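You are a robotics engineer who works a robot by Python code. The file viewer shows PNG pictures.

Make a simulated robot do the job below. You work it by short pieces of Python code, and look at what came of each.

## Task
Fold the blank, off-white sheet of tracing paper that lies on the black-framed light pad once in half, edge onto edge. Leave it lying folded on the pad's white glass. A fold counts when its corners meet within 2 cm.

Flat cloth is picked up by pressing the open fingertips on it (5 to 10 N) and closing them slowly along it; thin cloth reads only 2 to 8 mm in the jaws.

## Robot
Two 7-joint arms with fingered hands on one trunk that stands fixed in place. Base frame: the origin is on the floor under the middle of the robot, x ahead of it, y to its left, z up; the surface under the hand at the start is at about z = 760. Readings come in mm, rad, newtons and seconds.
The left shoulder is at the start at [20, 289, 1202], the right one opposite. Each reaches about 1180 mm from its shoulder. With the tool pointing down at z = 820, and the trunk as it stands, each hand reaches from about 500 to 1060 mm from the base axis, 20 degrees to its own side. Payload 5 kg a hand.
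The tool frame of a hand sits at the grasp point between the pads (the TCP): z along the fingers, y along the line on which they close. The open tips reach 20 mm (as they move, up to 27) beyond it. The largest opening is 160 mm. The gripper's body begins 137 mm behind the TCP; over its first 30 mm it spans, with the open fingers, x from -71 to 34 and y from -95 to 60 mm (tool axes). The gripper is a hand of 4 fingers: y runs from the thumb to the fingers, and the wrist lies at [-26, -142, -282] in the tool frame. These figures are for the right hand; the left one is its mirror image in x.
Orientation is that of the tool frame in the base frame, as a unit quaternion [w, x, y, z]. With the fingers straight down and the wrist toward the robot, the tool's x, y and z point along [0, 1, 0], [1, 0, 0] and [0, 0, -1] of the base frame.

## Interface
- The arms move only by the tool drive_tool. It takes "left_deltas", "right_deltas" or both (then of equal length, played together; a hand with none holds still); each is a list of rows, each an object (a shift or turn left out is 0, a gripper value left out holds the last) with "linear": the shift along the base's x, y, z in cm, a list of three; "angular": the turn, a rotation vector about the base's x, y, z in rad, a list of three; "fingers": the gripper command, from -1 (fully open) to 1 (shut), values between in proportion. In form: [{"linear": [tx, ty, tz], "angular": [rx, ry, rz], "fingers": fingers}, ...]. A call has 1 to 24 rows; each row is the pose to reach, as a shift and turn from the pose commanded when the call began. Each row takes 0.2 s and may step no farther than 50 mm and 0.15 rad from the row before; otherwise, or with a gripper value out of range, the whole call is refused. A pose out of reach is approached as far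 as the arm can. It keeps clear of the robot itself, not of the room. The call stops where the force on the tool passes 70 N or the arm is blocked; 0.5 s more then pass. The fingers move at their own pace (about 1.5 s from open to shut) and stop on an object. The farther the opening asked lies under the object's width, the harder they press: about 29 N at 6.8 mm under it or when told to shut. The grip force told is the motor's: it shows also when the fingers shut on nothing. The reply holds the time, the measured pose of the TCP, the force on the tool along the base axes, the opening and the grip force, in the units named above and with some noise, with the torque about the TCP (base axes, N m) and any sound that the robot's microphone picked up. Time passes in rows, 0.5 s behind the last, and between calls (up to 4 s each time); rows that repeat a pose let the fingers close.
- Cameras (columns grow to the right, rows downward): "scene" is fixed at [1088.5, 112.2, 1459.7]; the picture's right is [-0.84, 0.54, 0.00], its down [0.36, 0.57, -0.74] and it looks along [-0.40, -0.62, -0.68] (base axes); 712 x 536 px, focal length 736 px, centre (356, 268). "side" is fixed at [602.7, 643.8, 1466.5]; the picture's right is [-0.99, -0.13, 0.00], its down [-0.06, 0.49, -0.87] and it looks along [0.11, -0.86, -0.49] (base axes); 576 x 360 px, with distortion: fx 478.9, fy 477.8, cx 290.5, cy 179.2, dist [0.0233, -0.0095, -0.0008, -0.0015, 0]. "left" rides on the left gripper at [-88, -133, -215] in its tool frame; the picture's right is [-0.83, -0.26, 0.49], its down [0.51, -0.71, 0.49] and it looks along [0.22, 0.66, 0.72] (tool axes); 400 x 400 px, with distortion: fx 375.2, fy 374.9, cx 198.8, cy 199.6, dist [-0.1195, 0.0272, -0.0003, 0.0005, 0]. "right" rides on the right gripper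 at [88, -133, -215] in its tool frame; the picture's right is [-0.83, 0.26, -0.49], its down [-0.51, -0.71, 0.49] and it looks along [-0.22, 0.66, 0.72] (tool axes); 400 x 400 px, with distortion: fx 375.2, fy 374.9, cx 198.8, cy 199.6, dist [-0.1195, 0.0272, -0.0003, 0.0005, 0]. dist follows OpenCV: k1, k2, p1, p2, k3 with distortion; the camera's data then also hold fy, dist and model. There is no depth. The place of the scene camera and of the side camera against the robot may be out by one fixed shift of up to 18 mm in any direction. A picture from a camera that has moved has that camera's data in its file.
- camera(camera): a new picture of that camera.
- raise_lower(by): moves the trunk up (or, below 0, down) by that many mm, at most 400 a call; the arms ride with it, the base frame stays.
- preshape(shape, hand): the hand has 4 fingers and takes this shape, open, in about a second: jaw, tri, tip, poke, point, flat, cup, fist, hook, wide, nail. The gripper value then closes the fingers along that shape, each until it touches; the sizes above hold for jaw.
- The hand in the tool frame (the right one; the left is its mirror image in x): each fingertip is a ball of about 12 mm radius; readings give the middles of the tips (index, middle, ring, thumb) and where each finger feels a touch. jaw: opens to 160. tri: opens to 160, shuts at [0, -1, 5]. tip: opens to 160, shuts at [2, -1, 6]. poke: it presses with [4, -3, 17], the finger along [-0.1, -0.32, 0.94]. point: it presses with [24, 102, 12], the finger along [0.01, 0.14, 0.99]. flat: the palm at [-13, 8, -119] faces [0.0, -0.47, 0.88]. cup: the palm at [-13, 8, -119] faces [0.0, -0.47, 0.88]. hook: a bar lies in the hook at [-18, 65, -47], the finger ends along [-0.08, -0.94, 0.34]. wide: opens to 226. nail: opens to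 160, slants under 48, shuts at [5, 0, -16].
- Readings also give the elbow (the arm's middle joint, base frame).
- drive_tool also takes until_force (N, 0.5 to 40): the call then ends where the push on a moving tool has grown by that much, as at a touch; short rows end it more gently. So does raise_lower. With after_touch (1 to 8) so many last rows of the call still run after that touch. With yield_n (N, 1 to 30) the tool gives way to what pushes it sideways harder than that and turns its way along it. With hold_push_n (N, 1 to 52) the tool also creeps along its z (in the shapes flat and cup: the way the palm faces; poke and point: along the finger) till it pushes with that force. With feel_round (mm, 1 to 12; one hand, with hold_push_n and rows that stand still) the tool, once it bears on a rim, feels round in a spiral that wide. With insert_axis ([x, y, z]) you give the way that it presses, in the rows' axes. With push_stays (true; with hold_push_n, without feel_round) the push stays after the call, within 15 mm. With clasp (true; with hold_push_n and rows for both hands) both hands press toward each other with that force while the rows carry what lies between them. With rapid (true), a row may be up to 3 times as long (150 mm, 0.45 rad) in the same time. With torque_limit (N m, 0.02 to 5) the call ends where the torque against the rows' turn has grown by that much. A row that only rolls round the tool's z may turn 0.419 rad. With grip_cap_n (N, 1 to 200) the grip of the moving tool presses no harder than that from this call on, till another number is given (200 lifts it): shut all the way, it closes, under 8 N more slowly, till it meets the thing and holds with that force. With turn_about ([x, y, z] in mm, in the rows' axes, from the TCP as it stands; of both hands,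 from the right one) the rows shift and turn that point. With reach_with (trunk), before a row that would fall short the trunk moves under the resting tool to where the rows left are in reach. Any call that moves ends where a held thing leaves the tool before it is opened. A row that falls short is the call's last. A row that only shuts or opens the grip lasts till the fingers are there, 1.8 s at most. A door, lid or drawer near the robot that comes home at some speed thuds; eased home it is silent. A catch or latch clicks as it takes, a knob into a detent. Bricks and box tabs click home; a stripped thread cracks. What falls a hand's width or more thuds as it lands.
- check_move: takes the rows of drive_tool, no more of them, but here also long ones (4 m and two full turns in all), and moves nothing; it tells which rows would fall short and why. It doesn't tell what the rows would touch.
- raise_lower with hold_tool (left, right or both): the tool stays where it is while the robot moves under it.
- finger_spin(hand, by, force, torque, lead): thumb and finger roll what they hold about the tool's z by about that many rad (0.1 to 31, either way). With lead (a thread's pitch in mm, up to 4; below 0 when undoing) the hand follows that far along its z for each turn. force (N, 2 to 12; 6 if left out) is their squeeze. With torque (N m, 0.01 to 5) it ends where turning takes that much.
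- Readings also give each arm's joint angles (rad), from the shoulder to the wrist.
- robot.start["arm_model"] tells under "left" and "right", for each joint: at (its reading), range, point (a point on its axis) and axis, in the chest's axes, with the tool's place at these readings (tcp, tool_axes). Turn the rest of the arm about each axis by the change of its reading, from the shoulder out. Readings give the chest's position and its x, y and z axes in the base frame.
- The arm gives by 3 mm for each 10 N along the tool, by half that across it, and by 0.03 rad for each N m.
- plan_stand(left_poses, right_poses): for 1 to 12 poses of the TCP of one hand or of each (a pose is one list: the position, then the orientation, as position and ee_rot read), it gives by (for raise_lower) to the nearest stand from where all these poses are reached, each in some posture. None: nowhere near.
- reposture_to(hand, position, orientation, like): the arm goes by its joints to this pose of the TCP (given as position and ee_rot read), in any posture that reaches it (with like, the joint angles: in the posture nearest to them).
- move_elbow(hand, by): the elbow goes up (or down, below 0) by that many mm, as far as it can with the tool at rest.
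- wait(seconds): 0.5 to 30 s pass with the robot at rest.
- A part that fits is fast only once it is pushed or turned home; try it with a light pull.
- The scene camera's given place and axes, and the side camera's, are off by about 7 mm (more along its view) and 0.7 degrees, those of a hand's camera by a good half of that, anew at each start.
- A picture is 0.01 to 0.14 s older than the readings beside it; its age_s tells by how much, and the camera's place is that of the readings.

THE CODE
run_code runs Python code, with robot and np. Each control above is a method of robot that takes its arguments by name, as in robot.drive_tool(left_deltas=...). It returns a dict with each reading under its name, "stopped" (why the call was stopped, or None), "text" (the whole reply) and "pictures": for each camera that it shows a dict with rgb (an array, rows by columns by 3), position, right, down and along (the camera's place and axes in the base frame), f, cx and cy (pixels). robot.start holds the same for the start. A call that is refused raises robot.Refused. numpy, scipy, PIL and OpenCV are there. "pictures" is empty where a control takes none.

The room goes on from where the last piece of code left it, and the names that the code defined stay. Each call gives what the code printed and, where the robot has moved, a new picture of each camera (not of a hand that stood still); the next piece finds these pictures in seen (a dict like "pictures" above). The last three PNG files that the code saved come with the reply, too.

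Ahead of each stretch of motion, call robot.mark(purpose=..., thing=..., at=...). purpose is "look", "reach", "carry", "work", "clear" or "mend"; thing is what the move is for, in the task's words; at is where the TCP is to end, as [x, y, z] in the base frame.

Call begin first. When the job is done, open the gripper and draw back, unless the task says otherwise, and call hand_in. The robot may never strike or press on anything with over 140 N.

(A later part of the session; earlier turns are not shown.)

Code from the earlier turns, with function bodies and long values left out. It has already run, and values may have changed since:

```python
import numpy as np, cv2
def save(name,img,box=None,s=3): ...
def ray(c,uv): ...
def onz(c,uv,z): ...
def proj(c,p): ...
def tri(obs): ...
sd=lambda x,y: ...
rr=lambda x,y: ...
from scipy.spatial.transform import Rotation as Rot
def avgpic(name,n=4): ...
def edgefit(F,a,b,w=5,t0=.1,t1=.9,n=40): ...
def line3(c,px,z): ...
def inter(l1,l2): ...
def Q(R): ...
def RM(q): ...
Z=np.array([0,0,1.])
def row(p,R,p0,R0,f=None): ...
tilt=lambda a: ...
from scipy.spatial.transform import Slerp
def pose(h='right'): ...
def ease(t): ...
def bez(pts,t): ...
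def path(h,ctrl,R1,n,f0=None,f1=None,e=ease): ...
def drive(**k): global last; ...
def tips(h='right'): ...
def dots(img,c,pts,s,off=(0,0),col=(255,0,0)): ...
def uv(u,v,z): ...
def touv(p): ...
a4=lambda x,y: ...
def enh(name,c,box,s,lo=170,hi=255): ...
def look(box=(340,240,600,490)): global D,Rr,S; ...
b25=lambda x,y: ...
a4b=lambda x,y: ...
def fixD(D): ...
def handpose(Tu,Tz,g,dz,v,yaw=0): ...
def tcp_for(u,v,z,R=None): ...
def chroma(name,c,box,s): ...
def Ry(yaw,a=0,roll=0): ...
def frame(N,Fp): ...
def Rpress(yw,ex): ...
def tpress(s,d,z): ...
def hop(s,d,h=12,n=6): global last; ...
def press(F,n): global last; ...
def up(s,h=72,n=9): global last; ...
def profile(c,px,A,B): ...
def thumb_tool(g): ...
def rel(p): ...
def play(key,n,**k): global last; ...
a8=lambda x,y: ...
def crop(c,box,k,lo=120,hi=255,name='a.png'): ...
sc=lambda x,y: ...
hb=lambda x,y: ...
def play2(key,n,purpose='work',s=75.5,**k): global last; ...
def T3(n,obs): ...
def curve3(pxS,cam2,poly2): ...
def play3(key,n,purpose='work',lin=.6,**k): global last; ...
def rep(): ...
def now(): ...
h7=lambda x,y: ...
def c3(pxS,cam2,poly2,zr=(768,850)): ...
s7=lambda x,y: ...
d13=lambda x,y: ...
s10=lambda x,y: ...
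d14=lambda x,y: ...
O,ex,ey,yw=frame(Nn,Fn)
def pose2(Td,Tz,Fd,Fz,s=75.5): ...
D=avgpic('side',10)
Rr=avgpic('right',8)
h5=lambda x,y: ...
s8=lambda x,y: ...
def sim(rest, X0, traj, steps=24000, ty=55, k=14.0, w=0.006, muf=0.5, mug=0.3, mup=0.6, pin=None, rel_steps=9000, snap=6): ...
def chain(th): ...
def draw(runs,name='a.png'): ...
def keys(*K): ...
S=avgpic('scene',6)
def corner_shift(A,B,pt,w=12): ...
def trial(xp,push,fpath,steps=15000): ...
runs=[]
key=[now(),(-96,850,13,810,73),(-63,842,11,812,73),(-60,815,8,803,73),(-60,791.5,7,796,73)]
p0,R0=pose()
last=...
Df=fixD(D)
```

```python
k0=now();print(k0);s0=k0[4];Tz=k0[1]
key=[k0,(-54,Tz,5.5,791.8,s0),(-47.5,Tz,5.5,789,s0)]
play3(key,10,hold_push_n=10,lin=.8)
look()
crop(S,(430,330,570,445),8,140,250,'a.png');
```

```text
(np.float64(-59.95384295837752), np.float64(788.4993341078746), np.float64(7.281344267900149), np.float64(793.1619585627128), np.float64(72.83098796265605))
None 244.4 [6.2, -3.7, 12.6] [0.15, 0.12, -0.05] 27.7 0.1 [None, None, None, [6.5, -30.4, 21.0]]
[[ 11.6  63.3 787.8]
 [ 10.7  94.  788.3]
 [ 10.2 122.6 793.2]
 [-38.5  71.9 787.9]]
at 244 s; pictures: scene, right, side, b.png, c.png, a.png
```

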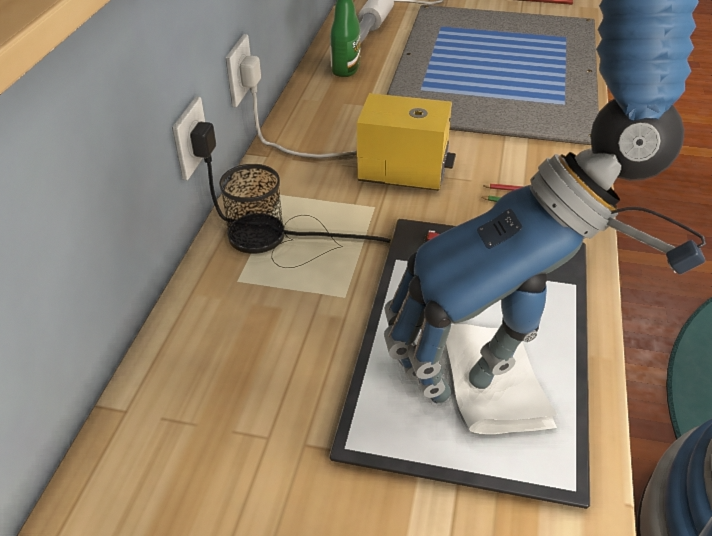

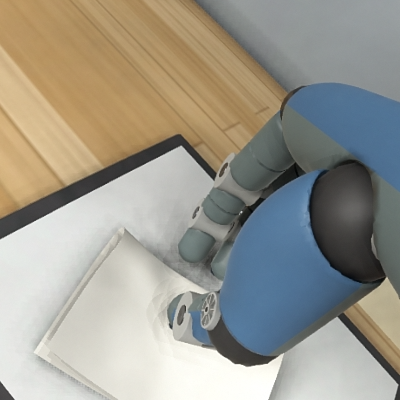

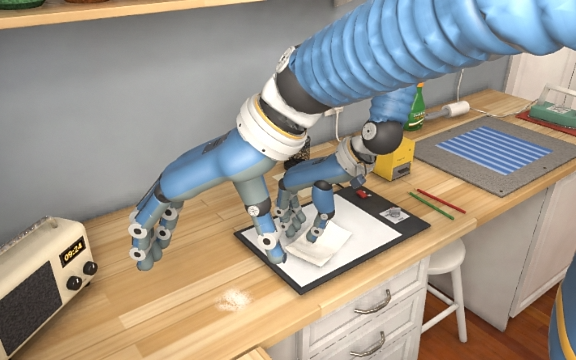

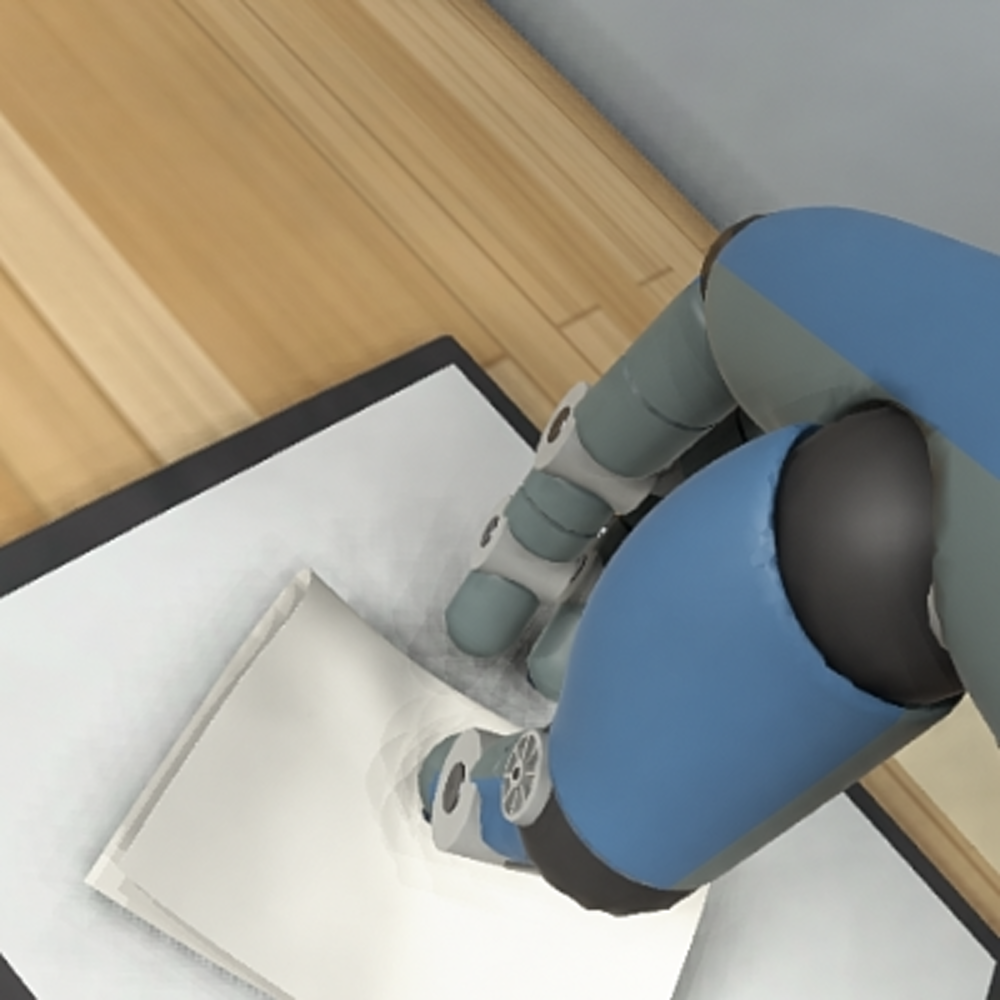

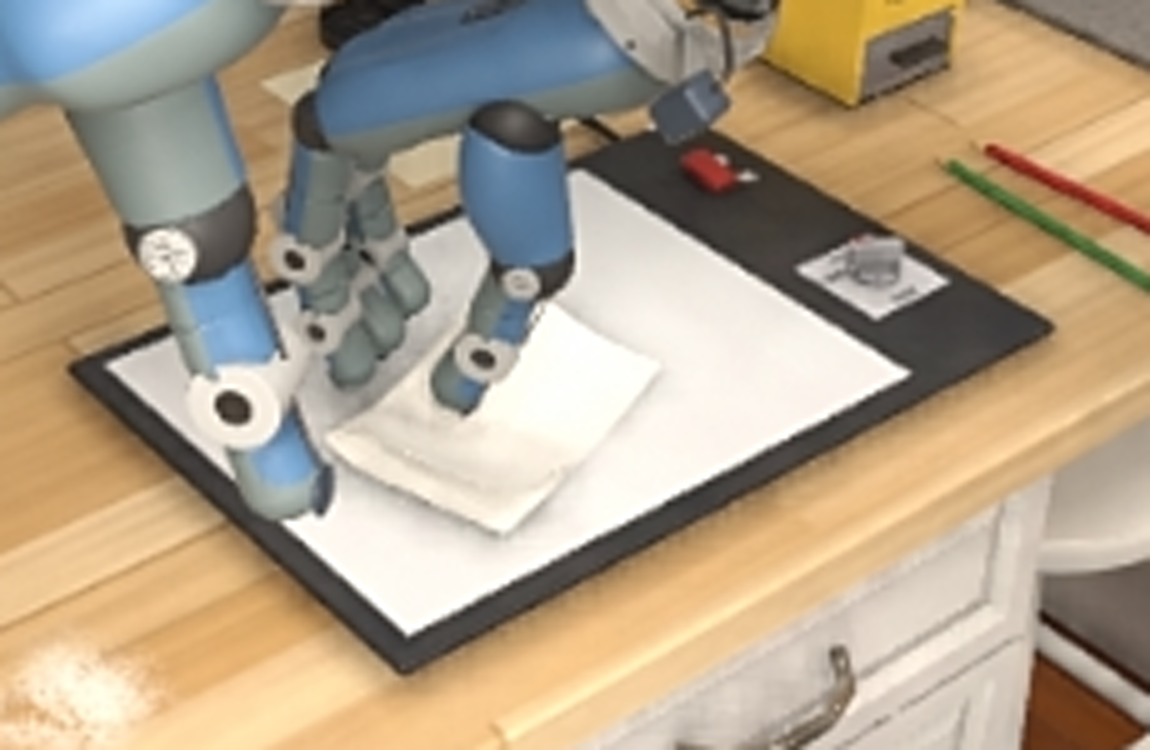

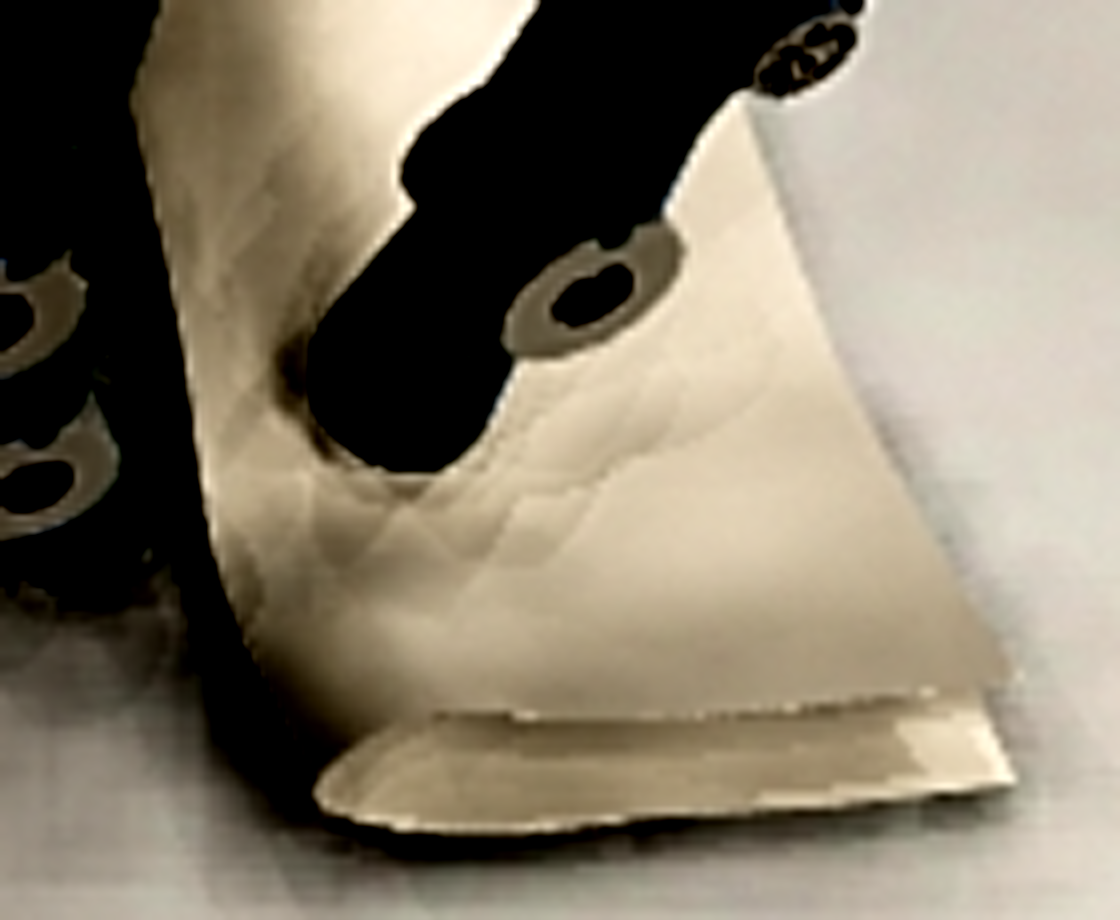

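```python
def quat(R): q=Rot.from_matrix(R).as_quat();return [q[3],q[0],q[1],q[2]]
Rb=Ry(yw+180-4);pb=O+ex*22+ey*78+Z*795
Rl=Ry(yw+90-4);pl=O+ex*(-66-168)+ey*76+Z*760
print(pb,Rb.T,pl)
p0,R0=pose('right');r=robot.check_move(right_deltas=[row(p0+Z*80,R0,p0,R0),row(pb+Z*80,Rb,p0,R0),row(pb,Rb,p0,R0)]);print(r['text'])
p0,R0=pose('left');r=robot.check_move(left_deltas=[row(pl+Z*150,Rl,p0,R0),row(pl,Rl,p0,R0),row(pl+35*ex,Rl,p0,R0)]);print(r['text'])
print(robot.plan_stand(left_poses=[list(pl)+quat(Rl)],right_poses=[list(pb)+quat(Rb)])['text'])
for h in('left','right'):print([np.round(j['range'],2) for j in robot.start['arm_model'][h]['joints']] if 'joints' in robot.start['arm_model'][h] else robot.start['arm_model'][h].keys())
```

```text
[ 732.7 -294.4  795. ] [[-0.9  0.4  0. ]
 [ 0.4  0.9  0. ]
 [ 0.   0.  -1. ]] [ 489.6 -214.1  760. ]
every row is in reach
right fingertips at the last pose, as now bent (base frame): [[727.0, -264.0, 782.0], [755.0, -275.0, 783.0], [782.0, -285.0, 788.0], [718.0, -316.0, 785.0]]
left hand would fall short: row 1, 2, 3 (row 1: the arm would meet the other arm; short by 64.0 mm and 0.052 rad; another posture of the arm reaches the last pose; with reach_with the robot looks for a place from which the rows are in reach)
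left fingertips at the last pose, as now bent (base frame): [[603.0, -268.0, 755.0], [614.0, -240.0, 754.0], [626.0, -214.0, 759.0], [435.0, -189.0, 756.0]]
by: 0.0
dict_keys(['at', 'range', 'point', 'axis', 'slides', 'tcp', 'tool_axes'])
dict_keys(['at', 'range', 'point', 'axis', 'slides', 'tcp', 'tool_axes'])
at 244 s; pictures: scene, side
```

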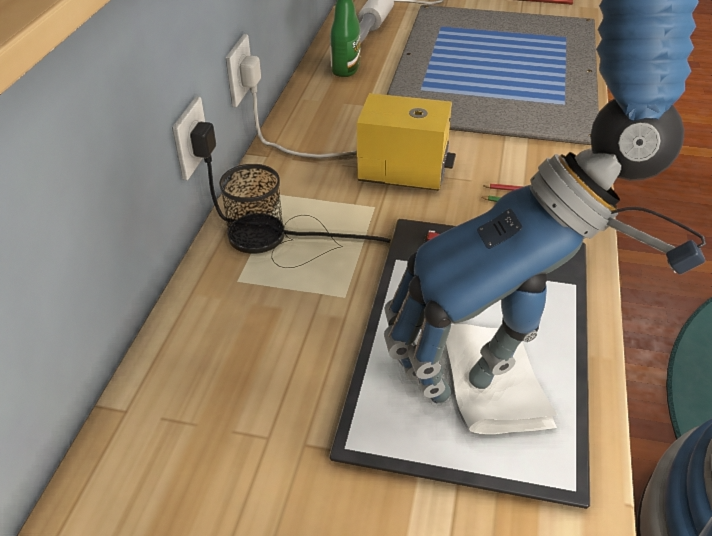

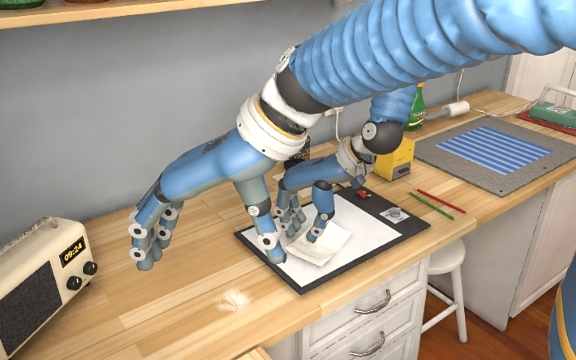

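```python
pr,Rr0=pose('right');pL,RL0=pose('left')
r=robot.check_move(right_deltas=[row(pr+Z*80,Rr0,pr,Rr0),row(pb+Z*80,Rb,pr,Rr0)]+[row(pb,Rb,pr,Rr0)]*4,
  left_deltas=[row(pL,RL0,pL,RL0)]*2+[row((pL+pl)/2+[-60,0,90],Rl,pL,RL0),row(pl+Z*100,Rl,pL,RL0),row(pl,Rl,pL,RL0),row(pl+35*ex,Rl,pL,RL0)]);print(r['text'])
print(robot.start['arm_model']['left']['range'],last['left_joint angles'],last['right_joint angles'])
```

```text
every row is in reach
left fingertips at the last pose, as now bent (base frame): [[603.0, -268.0, 755.0], [614.0, -240.0, 754.0], [626.0, -214.0, 759.0], [435.0, -189.0, 756.0]]
right fingertips at the last pose, as now bent (base frame): [[727.0, -264.0, 782.0], [755.0, -275.0, 783.0], [782.0, -285.0, 788.0], [718.0, -316.0, 785.0]]
[[-1.15192, 2.96706], [-0.40143, 2.56563], [-2.56563, 2.56563], [0.03491, 2.51327], [-2.86234, 2.86234], [-2.00713, 2.00713], [-3.00197, 3.00197]] [2.283, 0.29, 0.801, 1.665, 1.538, 0.812, -1.772] [2.239, 0.265, 0.284, 2.049, -2.379, -0.731, 2.508]
at 244 s; pictures: scene, side
```

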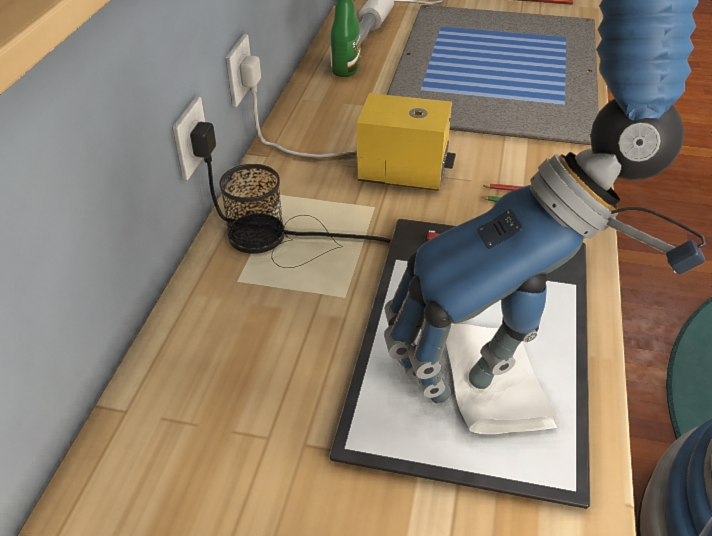

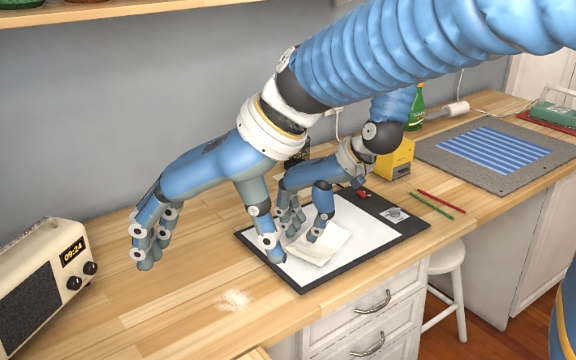

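```python
p0,R0=pose('right');tg=O+ex*40+ey*78+Z*840
robot.mark(purpose='reach',thing='fold of the tracing paper',at=tg.tolist())
n=20;sl=Slerp([0,1],Rot.from_matrix([R0,Rb]));rows=[];f0=1-28.5/80;f1=1-75/80
for i in range(1,n+1):
    t=ease(i/n);p=bez([p0,p0+Z*75+ex*8,p0+Z*110+ex*25,tg+Z*45,tg],t);tr=ease(np.clip((i-4)/(n-4),0,1))*.6+.4*np.clip((i-4)/(n-4),0,1)
    rows.append(row(p,sl(tr).as_matrix(),p0,R0,f0+(f1-f0)*tr))
last=robot.drive_tool(right_deltas=rows);rep()
look()
```

```text
None 249.8 [-0.2, 0.4, -0.2] [0.01, 0.01, -0.02] 74.2 0.0 None
[[ 27.4  28.3 826. ]
 [ 57.9  28.7 826.9]
 [ 87.   29.7 831.7]
 [ 31.6 128.2 829.5]]
at 250 s; pictures: scene, right, side, a.png, b.png, c.png
```

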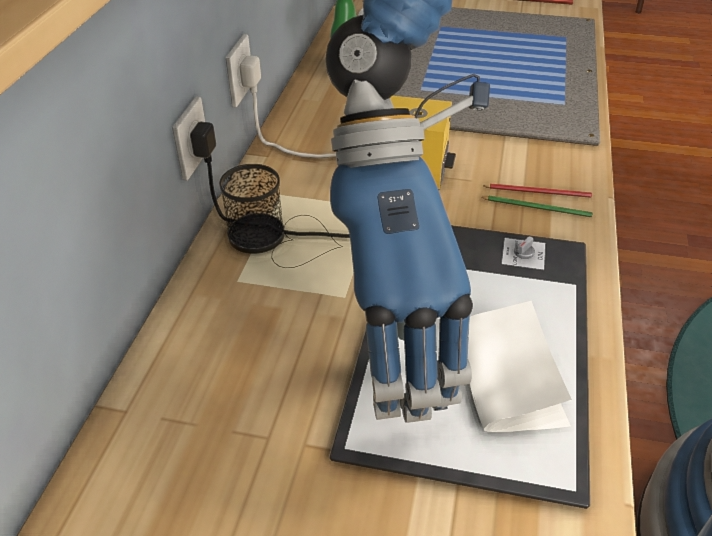

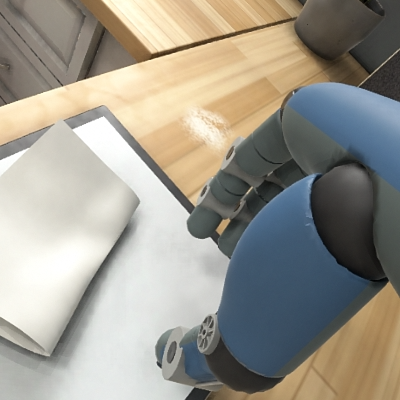

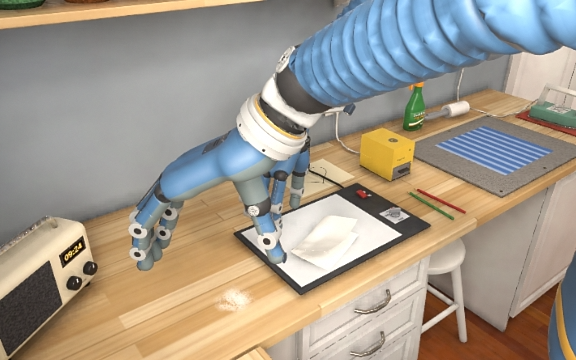

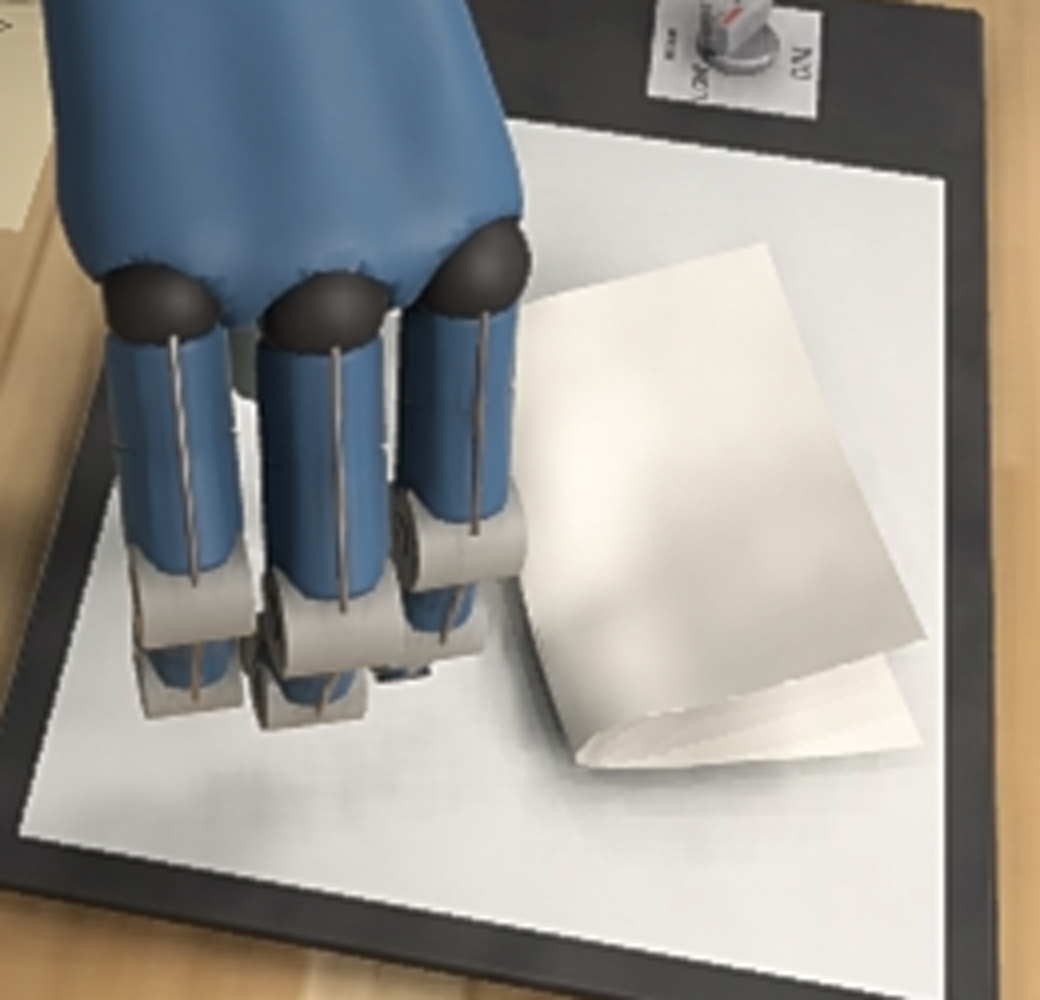

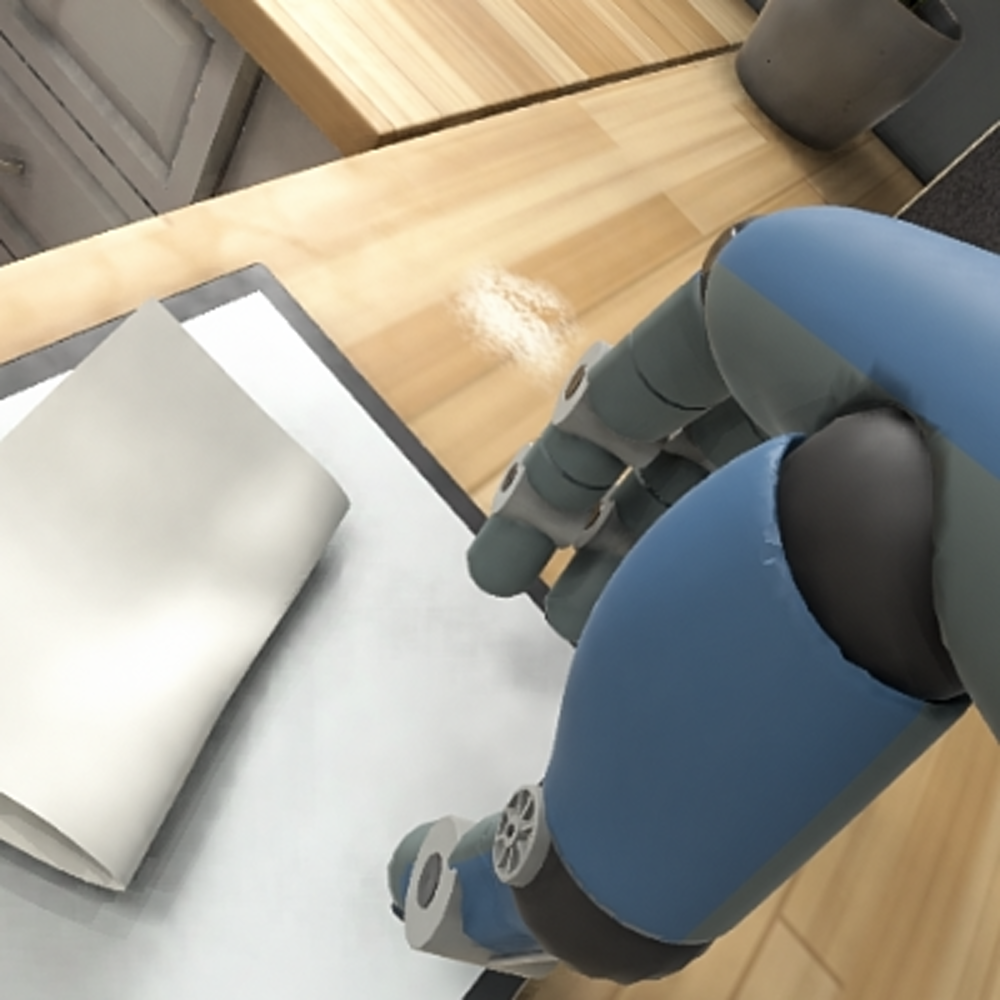

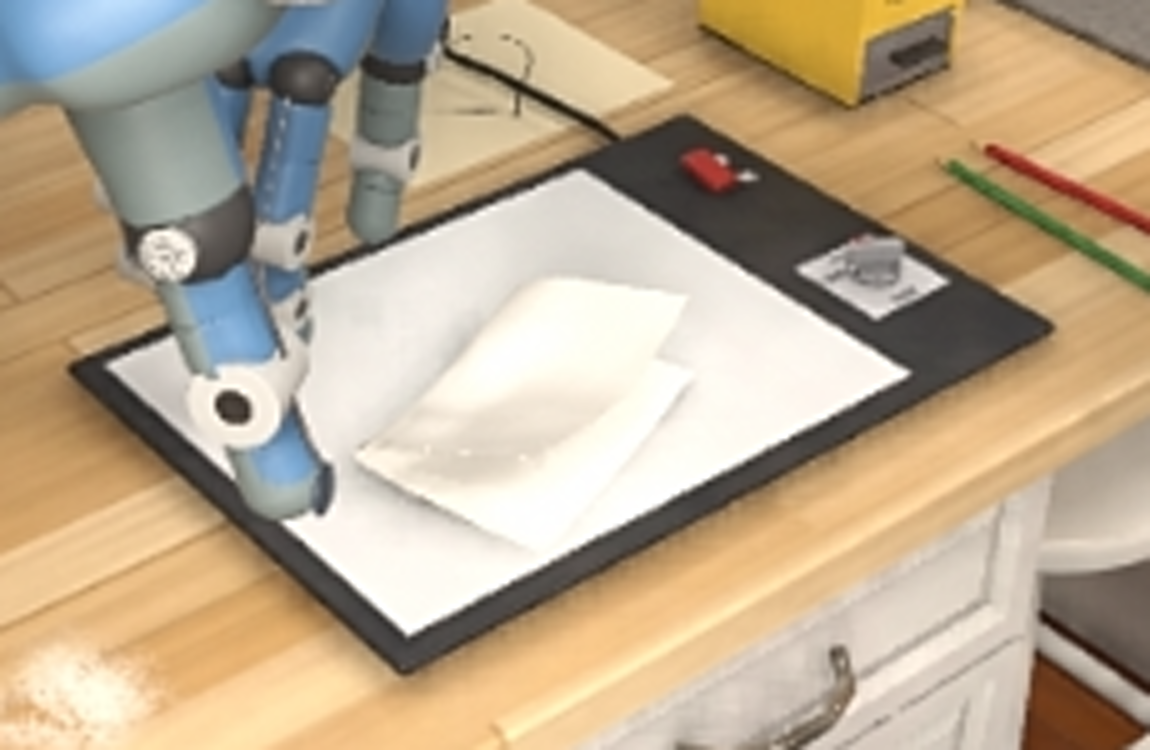

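```python
Df=fixD(D)
fN=T3('foldN',[(S,a4(575,760)),(Rr,b25(351,505)),(Df,sd(355,457))])
tN=T3('topN',[(S,a4(929,636)),(Rr,b25(156,298)),(Df,sd(540,452))])
tF=T3('topF',[(S,a4(765,242)),(Df,sd(691,296))])
bN=onz(S,a4(921,742),775);bF=onz(Df,sd(696,375),776);print(rel(bN),rel(onz(Df,sd(540,555),775)),rel(bF),touv(bN))
print('foldF',[rel(onz(Rr,b25(125,891),z)) for z in (780,785,790,795)])
print('spine',[rel(onz(Rr,b25(*q),783)) for q in [(305,580),(260,650),(215,725),(170,810)]])
print(np.linalg.norm(tN-bN),np.linalg.norm(tF-bF))
```

```text
foldN [-18.7   6.5 783.7] [1.7 1.9 0.4]
topN [-109.5   -2.9  821.5] [3.9 5.4 2.5]
topF [-132.8  142.7  822.5] [0.9 0.9]
[[-119.4   -7.3  775. ]] [[-117.3  -12.   775. ]] [[-137.8  143.8  776. ]] [321.2 561.5 775. ]
foldF [array([[-34.6, 150.7, 780. ]]), array([[-35.1, 151.7, 785. ]]), array([[-35.6, 152.7, 790. ]]), array([[-36. , 153.7, 795. ]])]
spine [array([[-21.7,  42.5, 783. ]]), array([[-26.4,  72.2, 783. ]]), array([[-30.1, 100. , 783. ]]), array([[-32.3, 127.5, 783. ]])]
47.704846563307164 46.82237186560199
at 250 s; pictures: none, as the robot has not moved
```

```python
Nn=touv(O-18.5*ex+4*ey)[:2];Fn=touv(O-36.5*ex+155*ey)[:2]
O,ex,ey,yw=frame(Nn,Fn);print(Nn,Fn,yw,ex*1000,O)
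robot.mark(purpose='reach',thing='flap of the tracing paper',at=(O+ex*(-230)+ey*76+Z*830).tolist())
last=robot.preshape(shape='flat',hand='left');print(last['text'][:700])
S=avgpic('scene',2);D=avgpic('side',2)
save('a.png',D['rgb'].astype(np.uint8),(60,60,380,330),3)
```

```text
[357.3 656.4] [214.7 709.3] -159.63027164033545 [ 909.  -416.8    0. ] [ 716.8 -211.5    0. ]
t: 250.7
left_position: [792.6, 78.6, 1006.7]
left_ee_rot: [0.0, 0.706, 0.708, 0.0]
left_wrist_force: [0.6, -0.5, -0.7]
left_ft_torque: [-0.03, -0.03, 0.07]
left_finger_gap: 0.1
left_gripper_force: 0.0
left_shape: flat
left_fingertips: [[-19.7, 148.0, -32.5], [19.1, 162.7, -22.8], [56.3, 146.9, -28.2], [-77.2, 81.7, -71.3]]
left_joint angles: [2.286, 0.291, 0.799, 1.67, 1.532, 0.81, -1.763]
left_elbow: [364.6, 394.7, 1472.4]
right_position: [745.3, -298.0, 832.8]
right_ee_rot: [-0.002, 0.188, 0.982, -0.002]
right_wrist_force: [0.0, 0.0, 0.4]
right_ft_torque: [0.0, -0.01, 0.03]
right_finger_gap: 74.2
right_gripper_force: 0.0
right_shape: jaw
right_fingertips: [[10.9, 48.7, 6.6], [-19.6, 50.4,
at 251 s; pictures: scene, left, side, a.png
```

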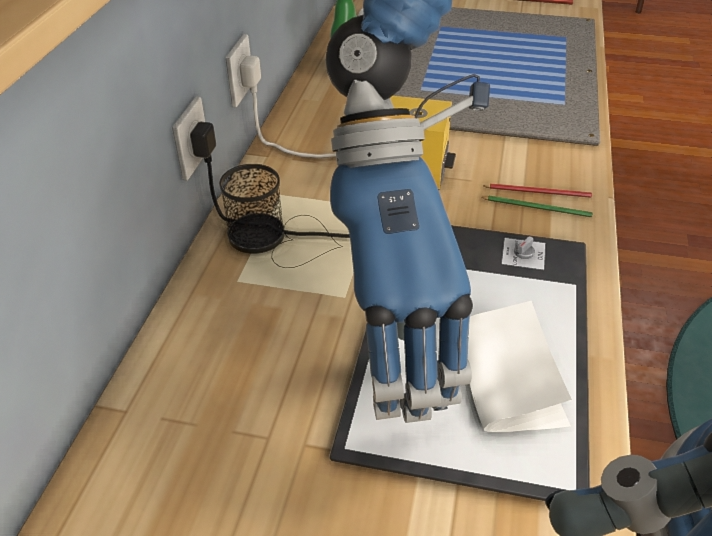

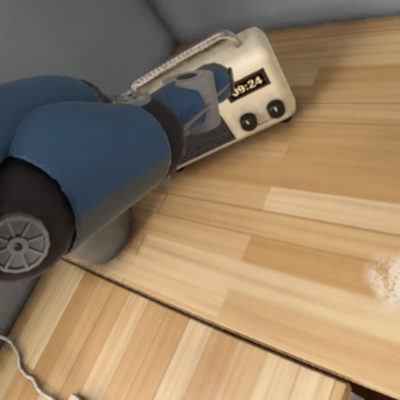

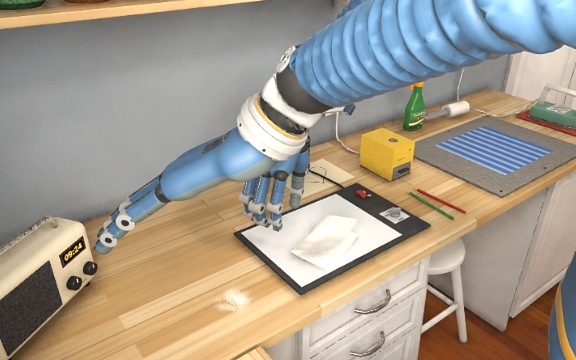

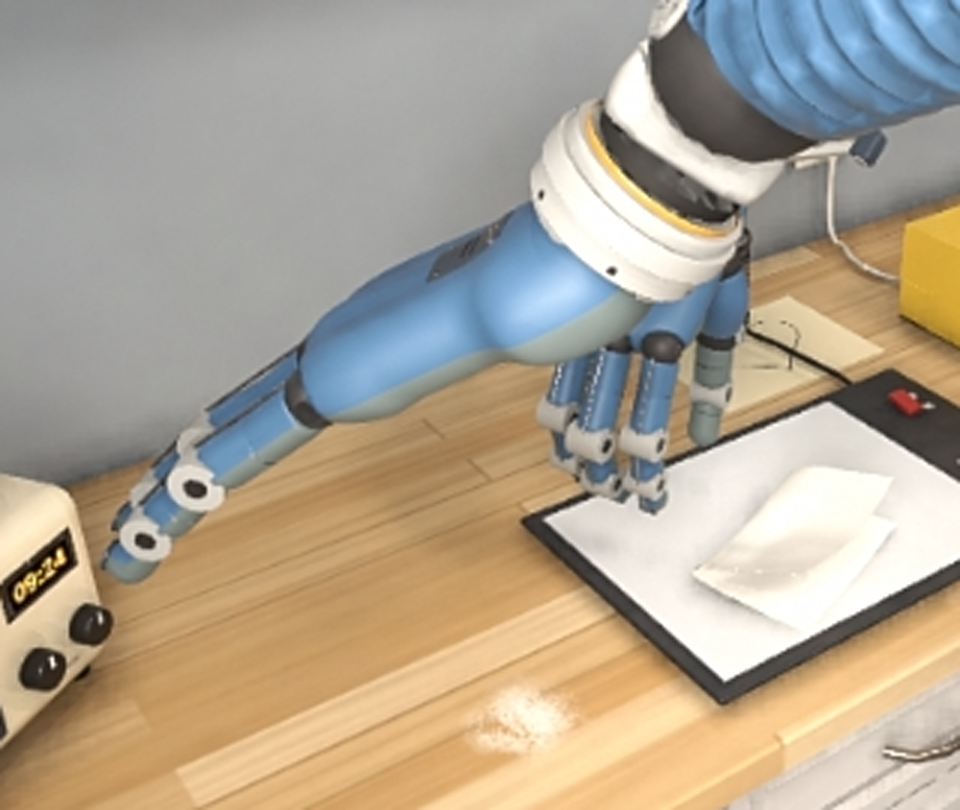

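```python
TL=np.array(last['left_fingertips'],float)
def poseL(x,z,s=76,pitch=22):
    # middle fingertip centre at (x,s,z)
    R=Ry(yw+90,pitch,0)
    T=TL@R.T;roll=np.arctan2(T[0,2]-T[2,2],(T[0]-T[2])@ey)
    R=Rot.from_rotvec(ex*roll).as_matrix()@R
    T=TL@R.T;d=T[0]-T[2];R=Rot.from_rotvec(Z*np.arctan2(d@ex,d@ey)*-1).as_matrix()@R
    return O+ex*x+ey*s+Z*z-R@TL[1],R
def poseR(x,z,s=77,g=75):
    # midpoint of thumb and index centres at (x,s,z)
    a=np.array([10.9,g/2+12.3,6.6]);b=np.array([-.5,-(g/2+13),4.]);R=Ry(yw+180)
    d=R@(b-a);R=Rot.from_rotvec(Z*-np.arctan2(d@ex,d@ey)).as_matrix()@R
    return O+ex*x+ey*s+Z*z-R@((a+b)/2),R
p,R=poseL(-60,786);print(p,rel(p+TL@R.T),'wrist',p+R@[26,-142,-282],'cam',p+R@[-88,-133,-215])
p2,R2=poseR(8,790);print(rel(p2+np.array(last['right_fingertips'])@R2.T))
pr,Rr0=pose('right');pL,RL0=pose('left')
for pitch in (22,12):
  pa,Ra=poseL(-75,860,pitch=pitch);pb_,_=poseL(-60,786,pitch=pitch);pc,_=poseL(0,786,pitch=pitch)
  r=robot.check_move(left_deltas=[row([560,20,1000],Slerp([0,1],Rot.from_matrix([RL0,Ra]))(.5).as_matrix(),pL,RL0),row(pa,Ra,pL,RL0),row(pb_,Ra,pL,RL0),row(pc,Ra,pL,RL0)],
     right_deltas=[row(pr,Rr0,pr,Rr0)]*2+[row(poseR(38,790)[0],R2,pr,Rr0)]*2);print(pitch,r['text'])
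```

```text
[ 494.9 -210.4  702.9] [[ -77.   115.1  787.2]
 [ -60.    76.   786. ]
 [ -77.    38.9  787.2]
 [-152.5  173.7  795. ]] wrist [ 284.1 -100.5  912.4] cam [ 269.4 -214.9  847.1]
[[  7.9  27.6 788.7]
 [ 38.4  29.4 789.7]
 [ 67.3  31.8 794.6]
 [  7.5 127.6 791.8]]
22 every row is in reach
left fingertips at the last pose, as now bent (base frame): [[651.0, -308.0, 786.0], [683.0, -280.0, 786.0], [683.0, -239.0, 787.0], [560.0, -329.0, 794.0]]
right fingertips at the last pose, as now bent (base frame): [[739.0, -252.0, 790.0], [766.0, -267.0, 791.0], [791.0, -281.0, 796.0], [697.0, -343.0, 792.0]]
12 every row is in reach
left fingertips at the last pose, as now bent (base frame): [[652.0, -308.0, 789.0], [683.0, -280.0, 786.0], [684.0, -239.0, 790.0], [563.0, -330.0, 810.0]]
right fingertips at the last pose, as now bent (base frame): [[739.0, -252.0, 790.0], [766.0, -267.0, 791.0], [791.0, -281.0, 796.0], [697.0, -343.0, 792.0]]
at 251 s; pictures: scene, side
```

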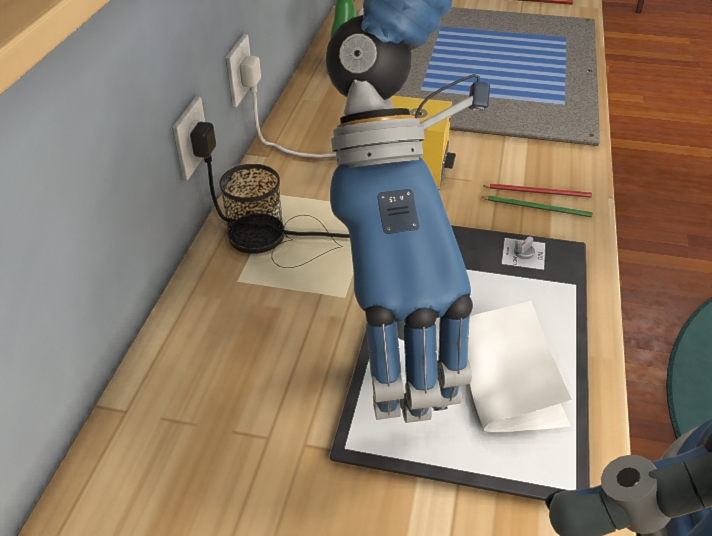

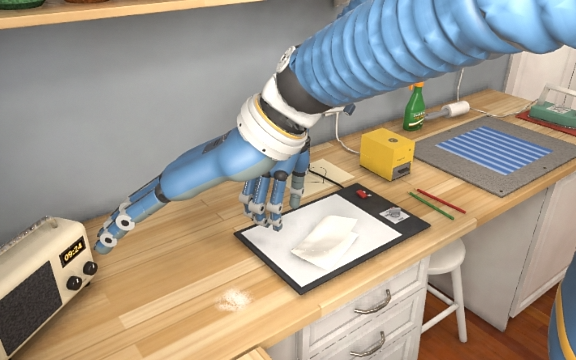

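```python
pr,Rr0=pose('right');pL,RL0=pose('left');m0=pL+RL0@TL[1]
pa,Ra=poseL(-62,845,pitch=18);m1=pa+Ra@TL[1];pb2,Rb2=poseR(36,797)
robot.mark(purpose='reach',thing='flap of the tracing paper',at=pa.tolist())
n=22;slL=Slerp([0,1],Rot.from_matrix([RL0,Ra]));slR=Slerp([0,1],Rot.from_matrix([Rr0,Rb2]));L=[];Rw=[]
for i in range(1,n+1):
    t=.3*i/n+.7*ease(i/n);R=slL(t).as_matrix();m=bez([m0,np.array([720,60,1000.]),np.array([590,-200,930.]),m1],t)
    L.append(row(m-R@TL[1],R,pL,RL0));Rw.append(row(pr+(pb2-pr)*t,slR(t).as_matrix(),pr,Rr0))
print(max(np.linalg.norm(np.diff([[0,0,0]]+[r['linear'] for r in L],axis=0),axis=1)))
r=robot.check_move(left_deltas=L,right_deltas=Rw);print(r['text'][:300])
def rep2():
    print(last['stopped'],last['t'],'L',last['left_wrist_force'],last.get('left_touch'),'R',last['right_wrist_force'],last.get('right_touch'));print(rel(tips('left')));print(rel(tips('right'))[[0,3]])
if r['text'].startswith('every'):
    last=robot.drive_tool(left_deltas=L,right_deltas=Rw);rep2();look()
```

```text
3.5855661876159397
every row is in reach
left fingertips at the last pose, as now bent (base frame): [[595.0, -282.0, 846.0], [627.0, -254.0, 845.0], [627.0, -213.0, 847.0], [504.0, -303.0, 860.0]]
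right fingertips at the last pose, as now bent (base frame): [[737.0, -251.0, 797.0], [765.0, -266.0, 798.0], [789.0, -28
None 256.5 L [-0.3, -0.3, -0.4] None R [-0.6, -0.6, 0.7] None
[[ -78.4  115.   853.7]
 [ -60.3   76.3  851.9]
 [ -75.9   38.   856.9]
 [-150.3  161.9  864.6]]
[[ 36.6  25.7 796.5]
 [ 36.4 127.3 798.9]]
at 257 s; pictures: scene, right, left, side, a.png, b.png, c.png
```

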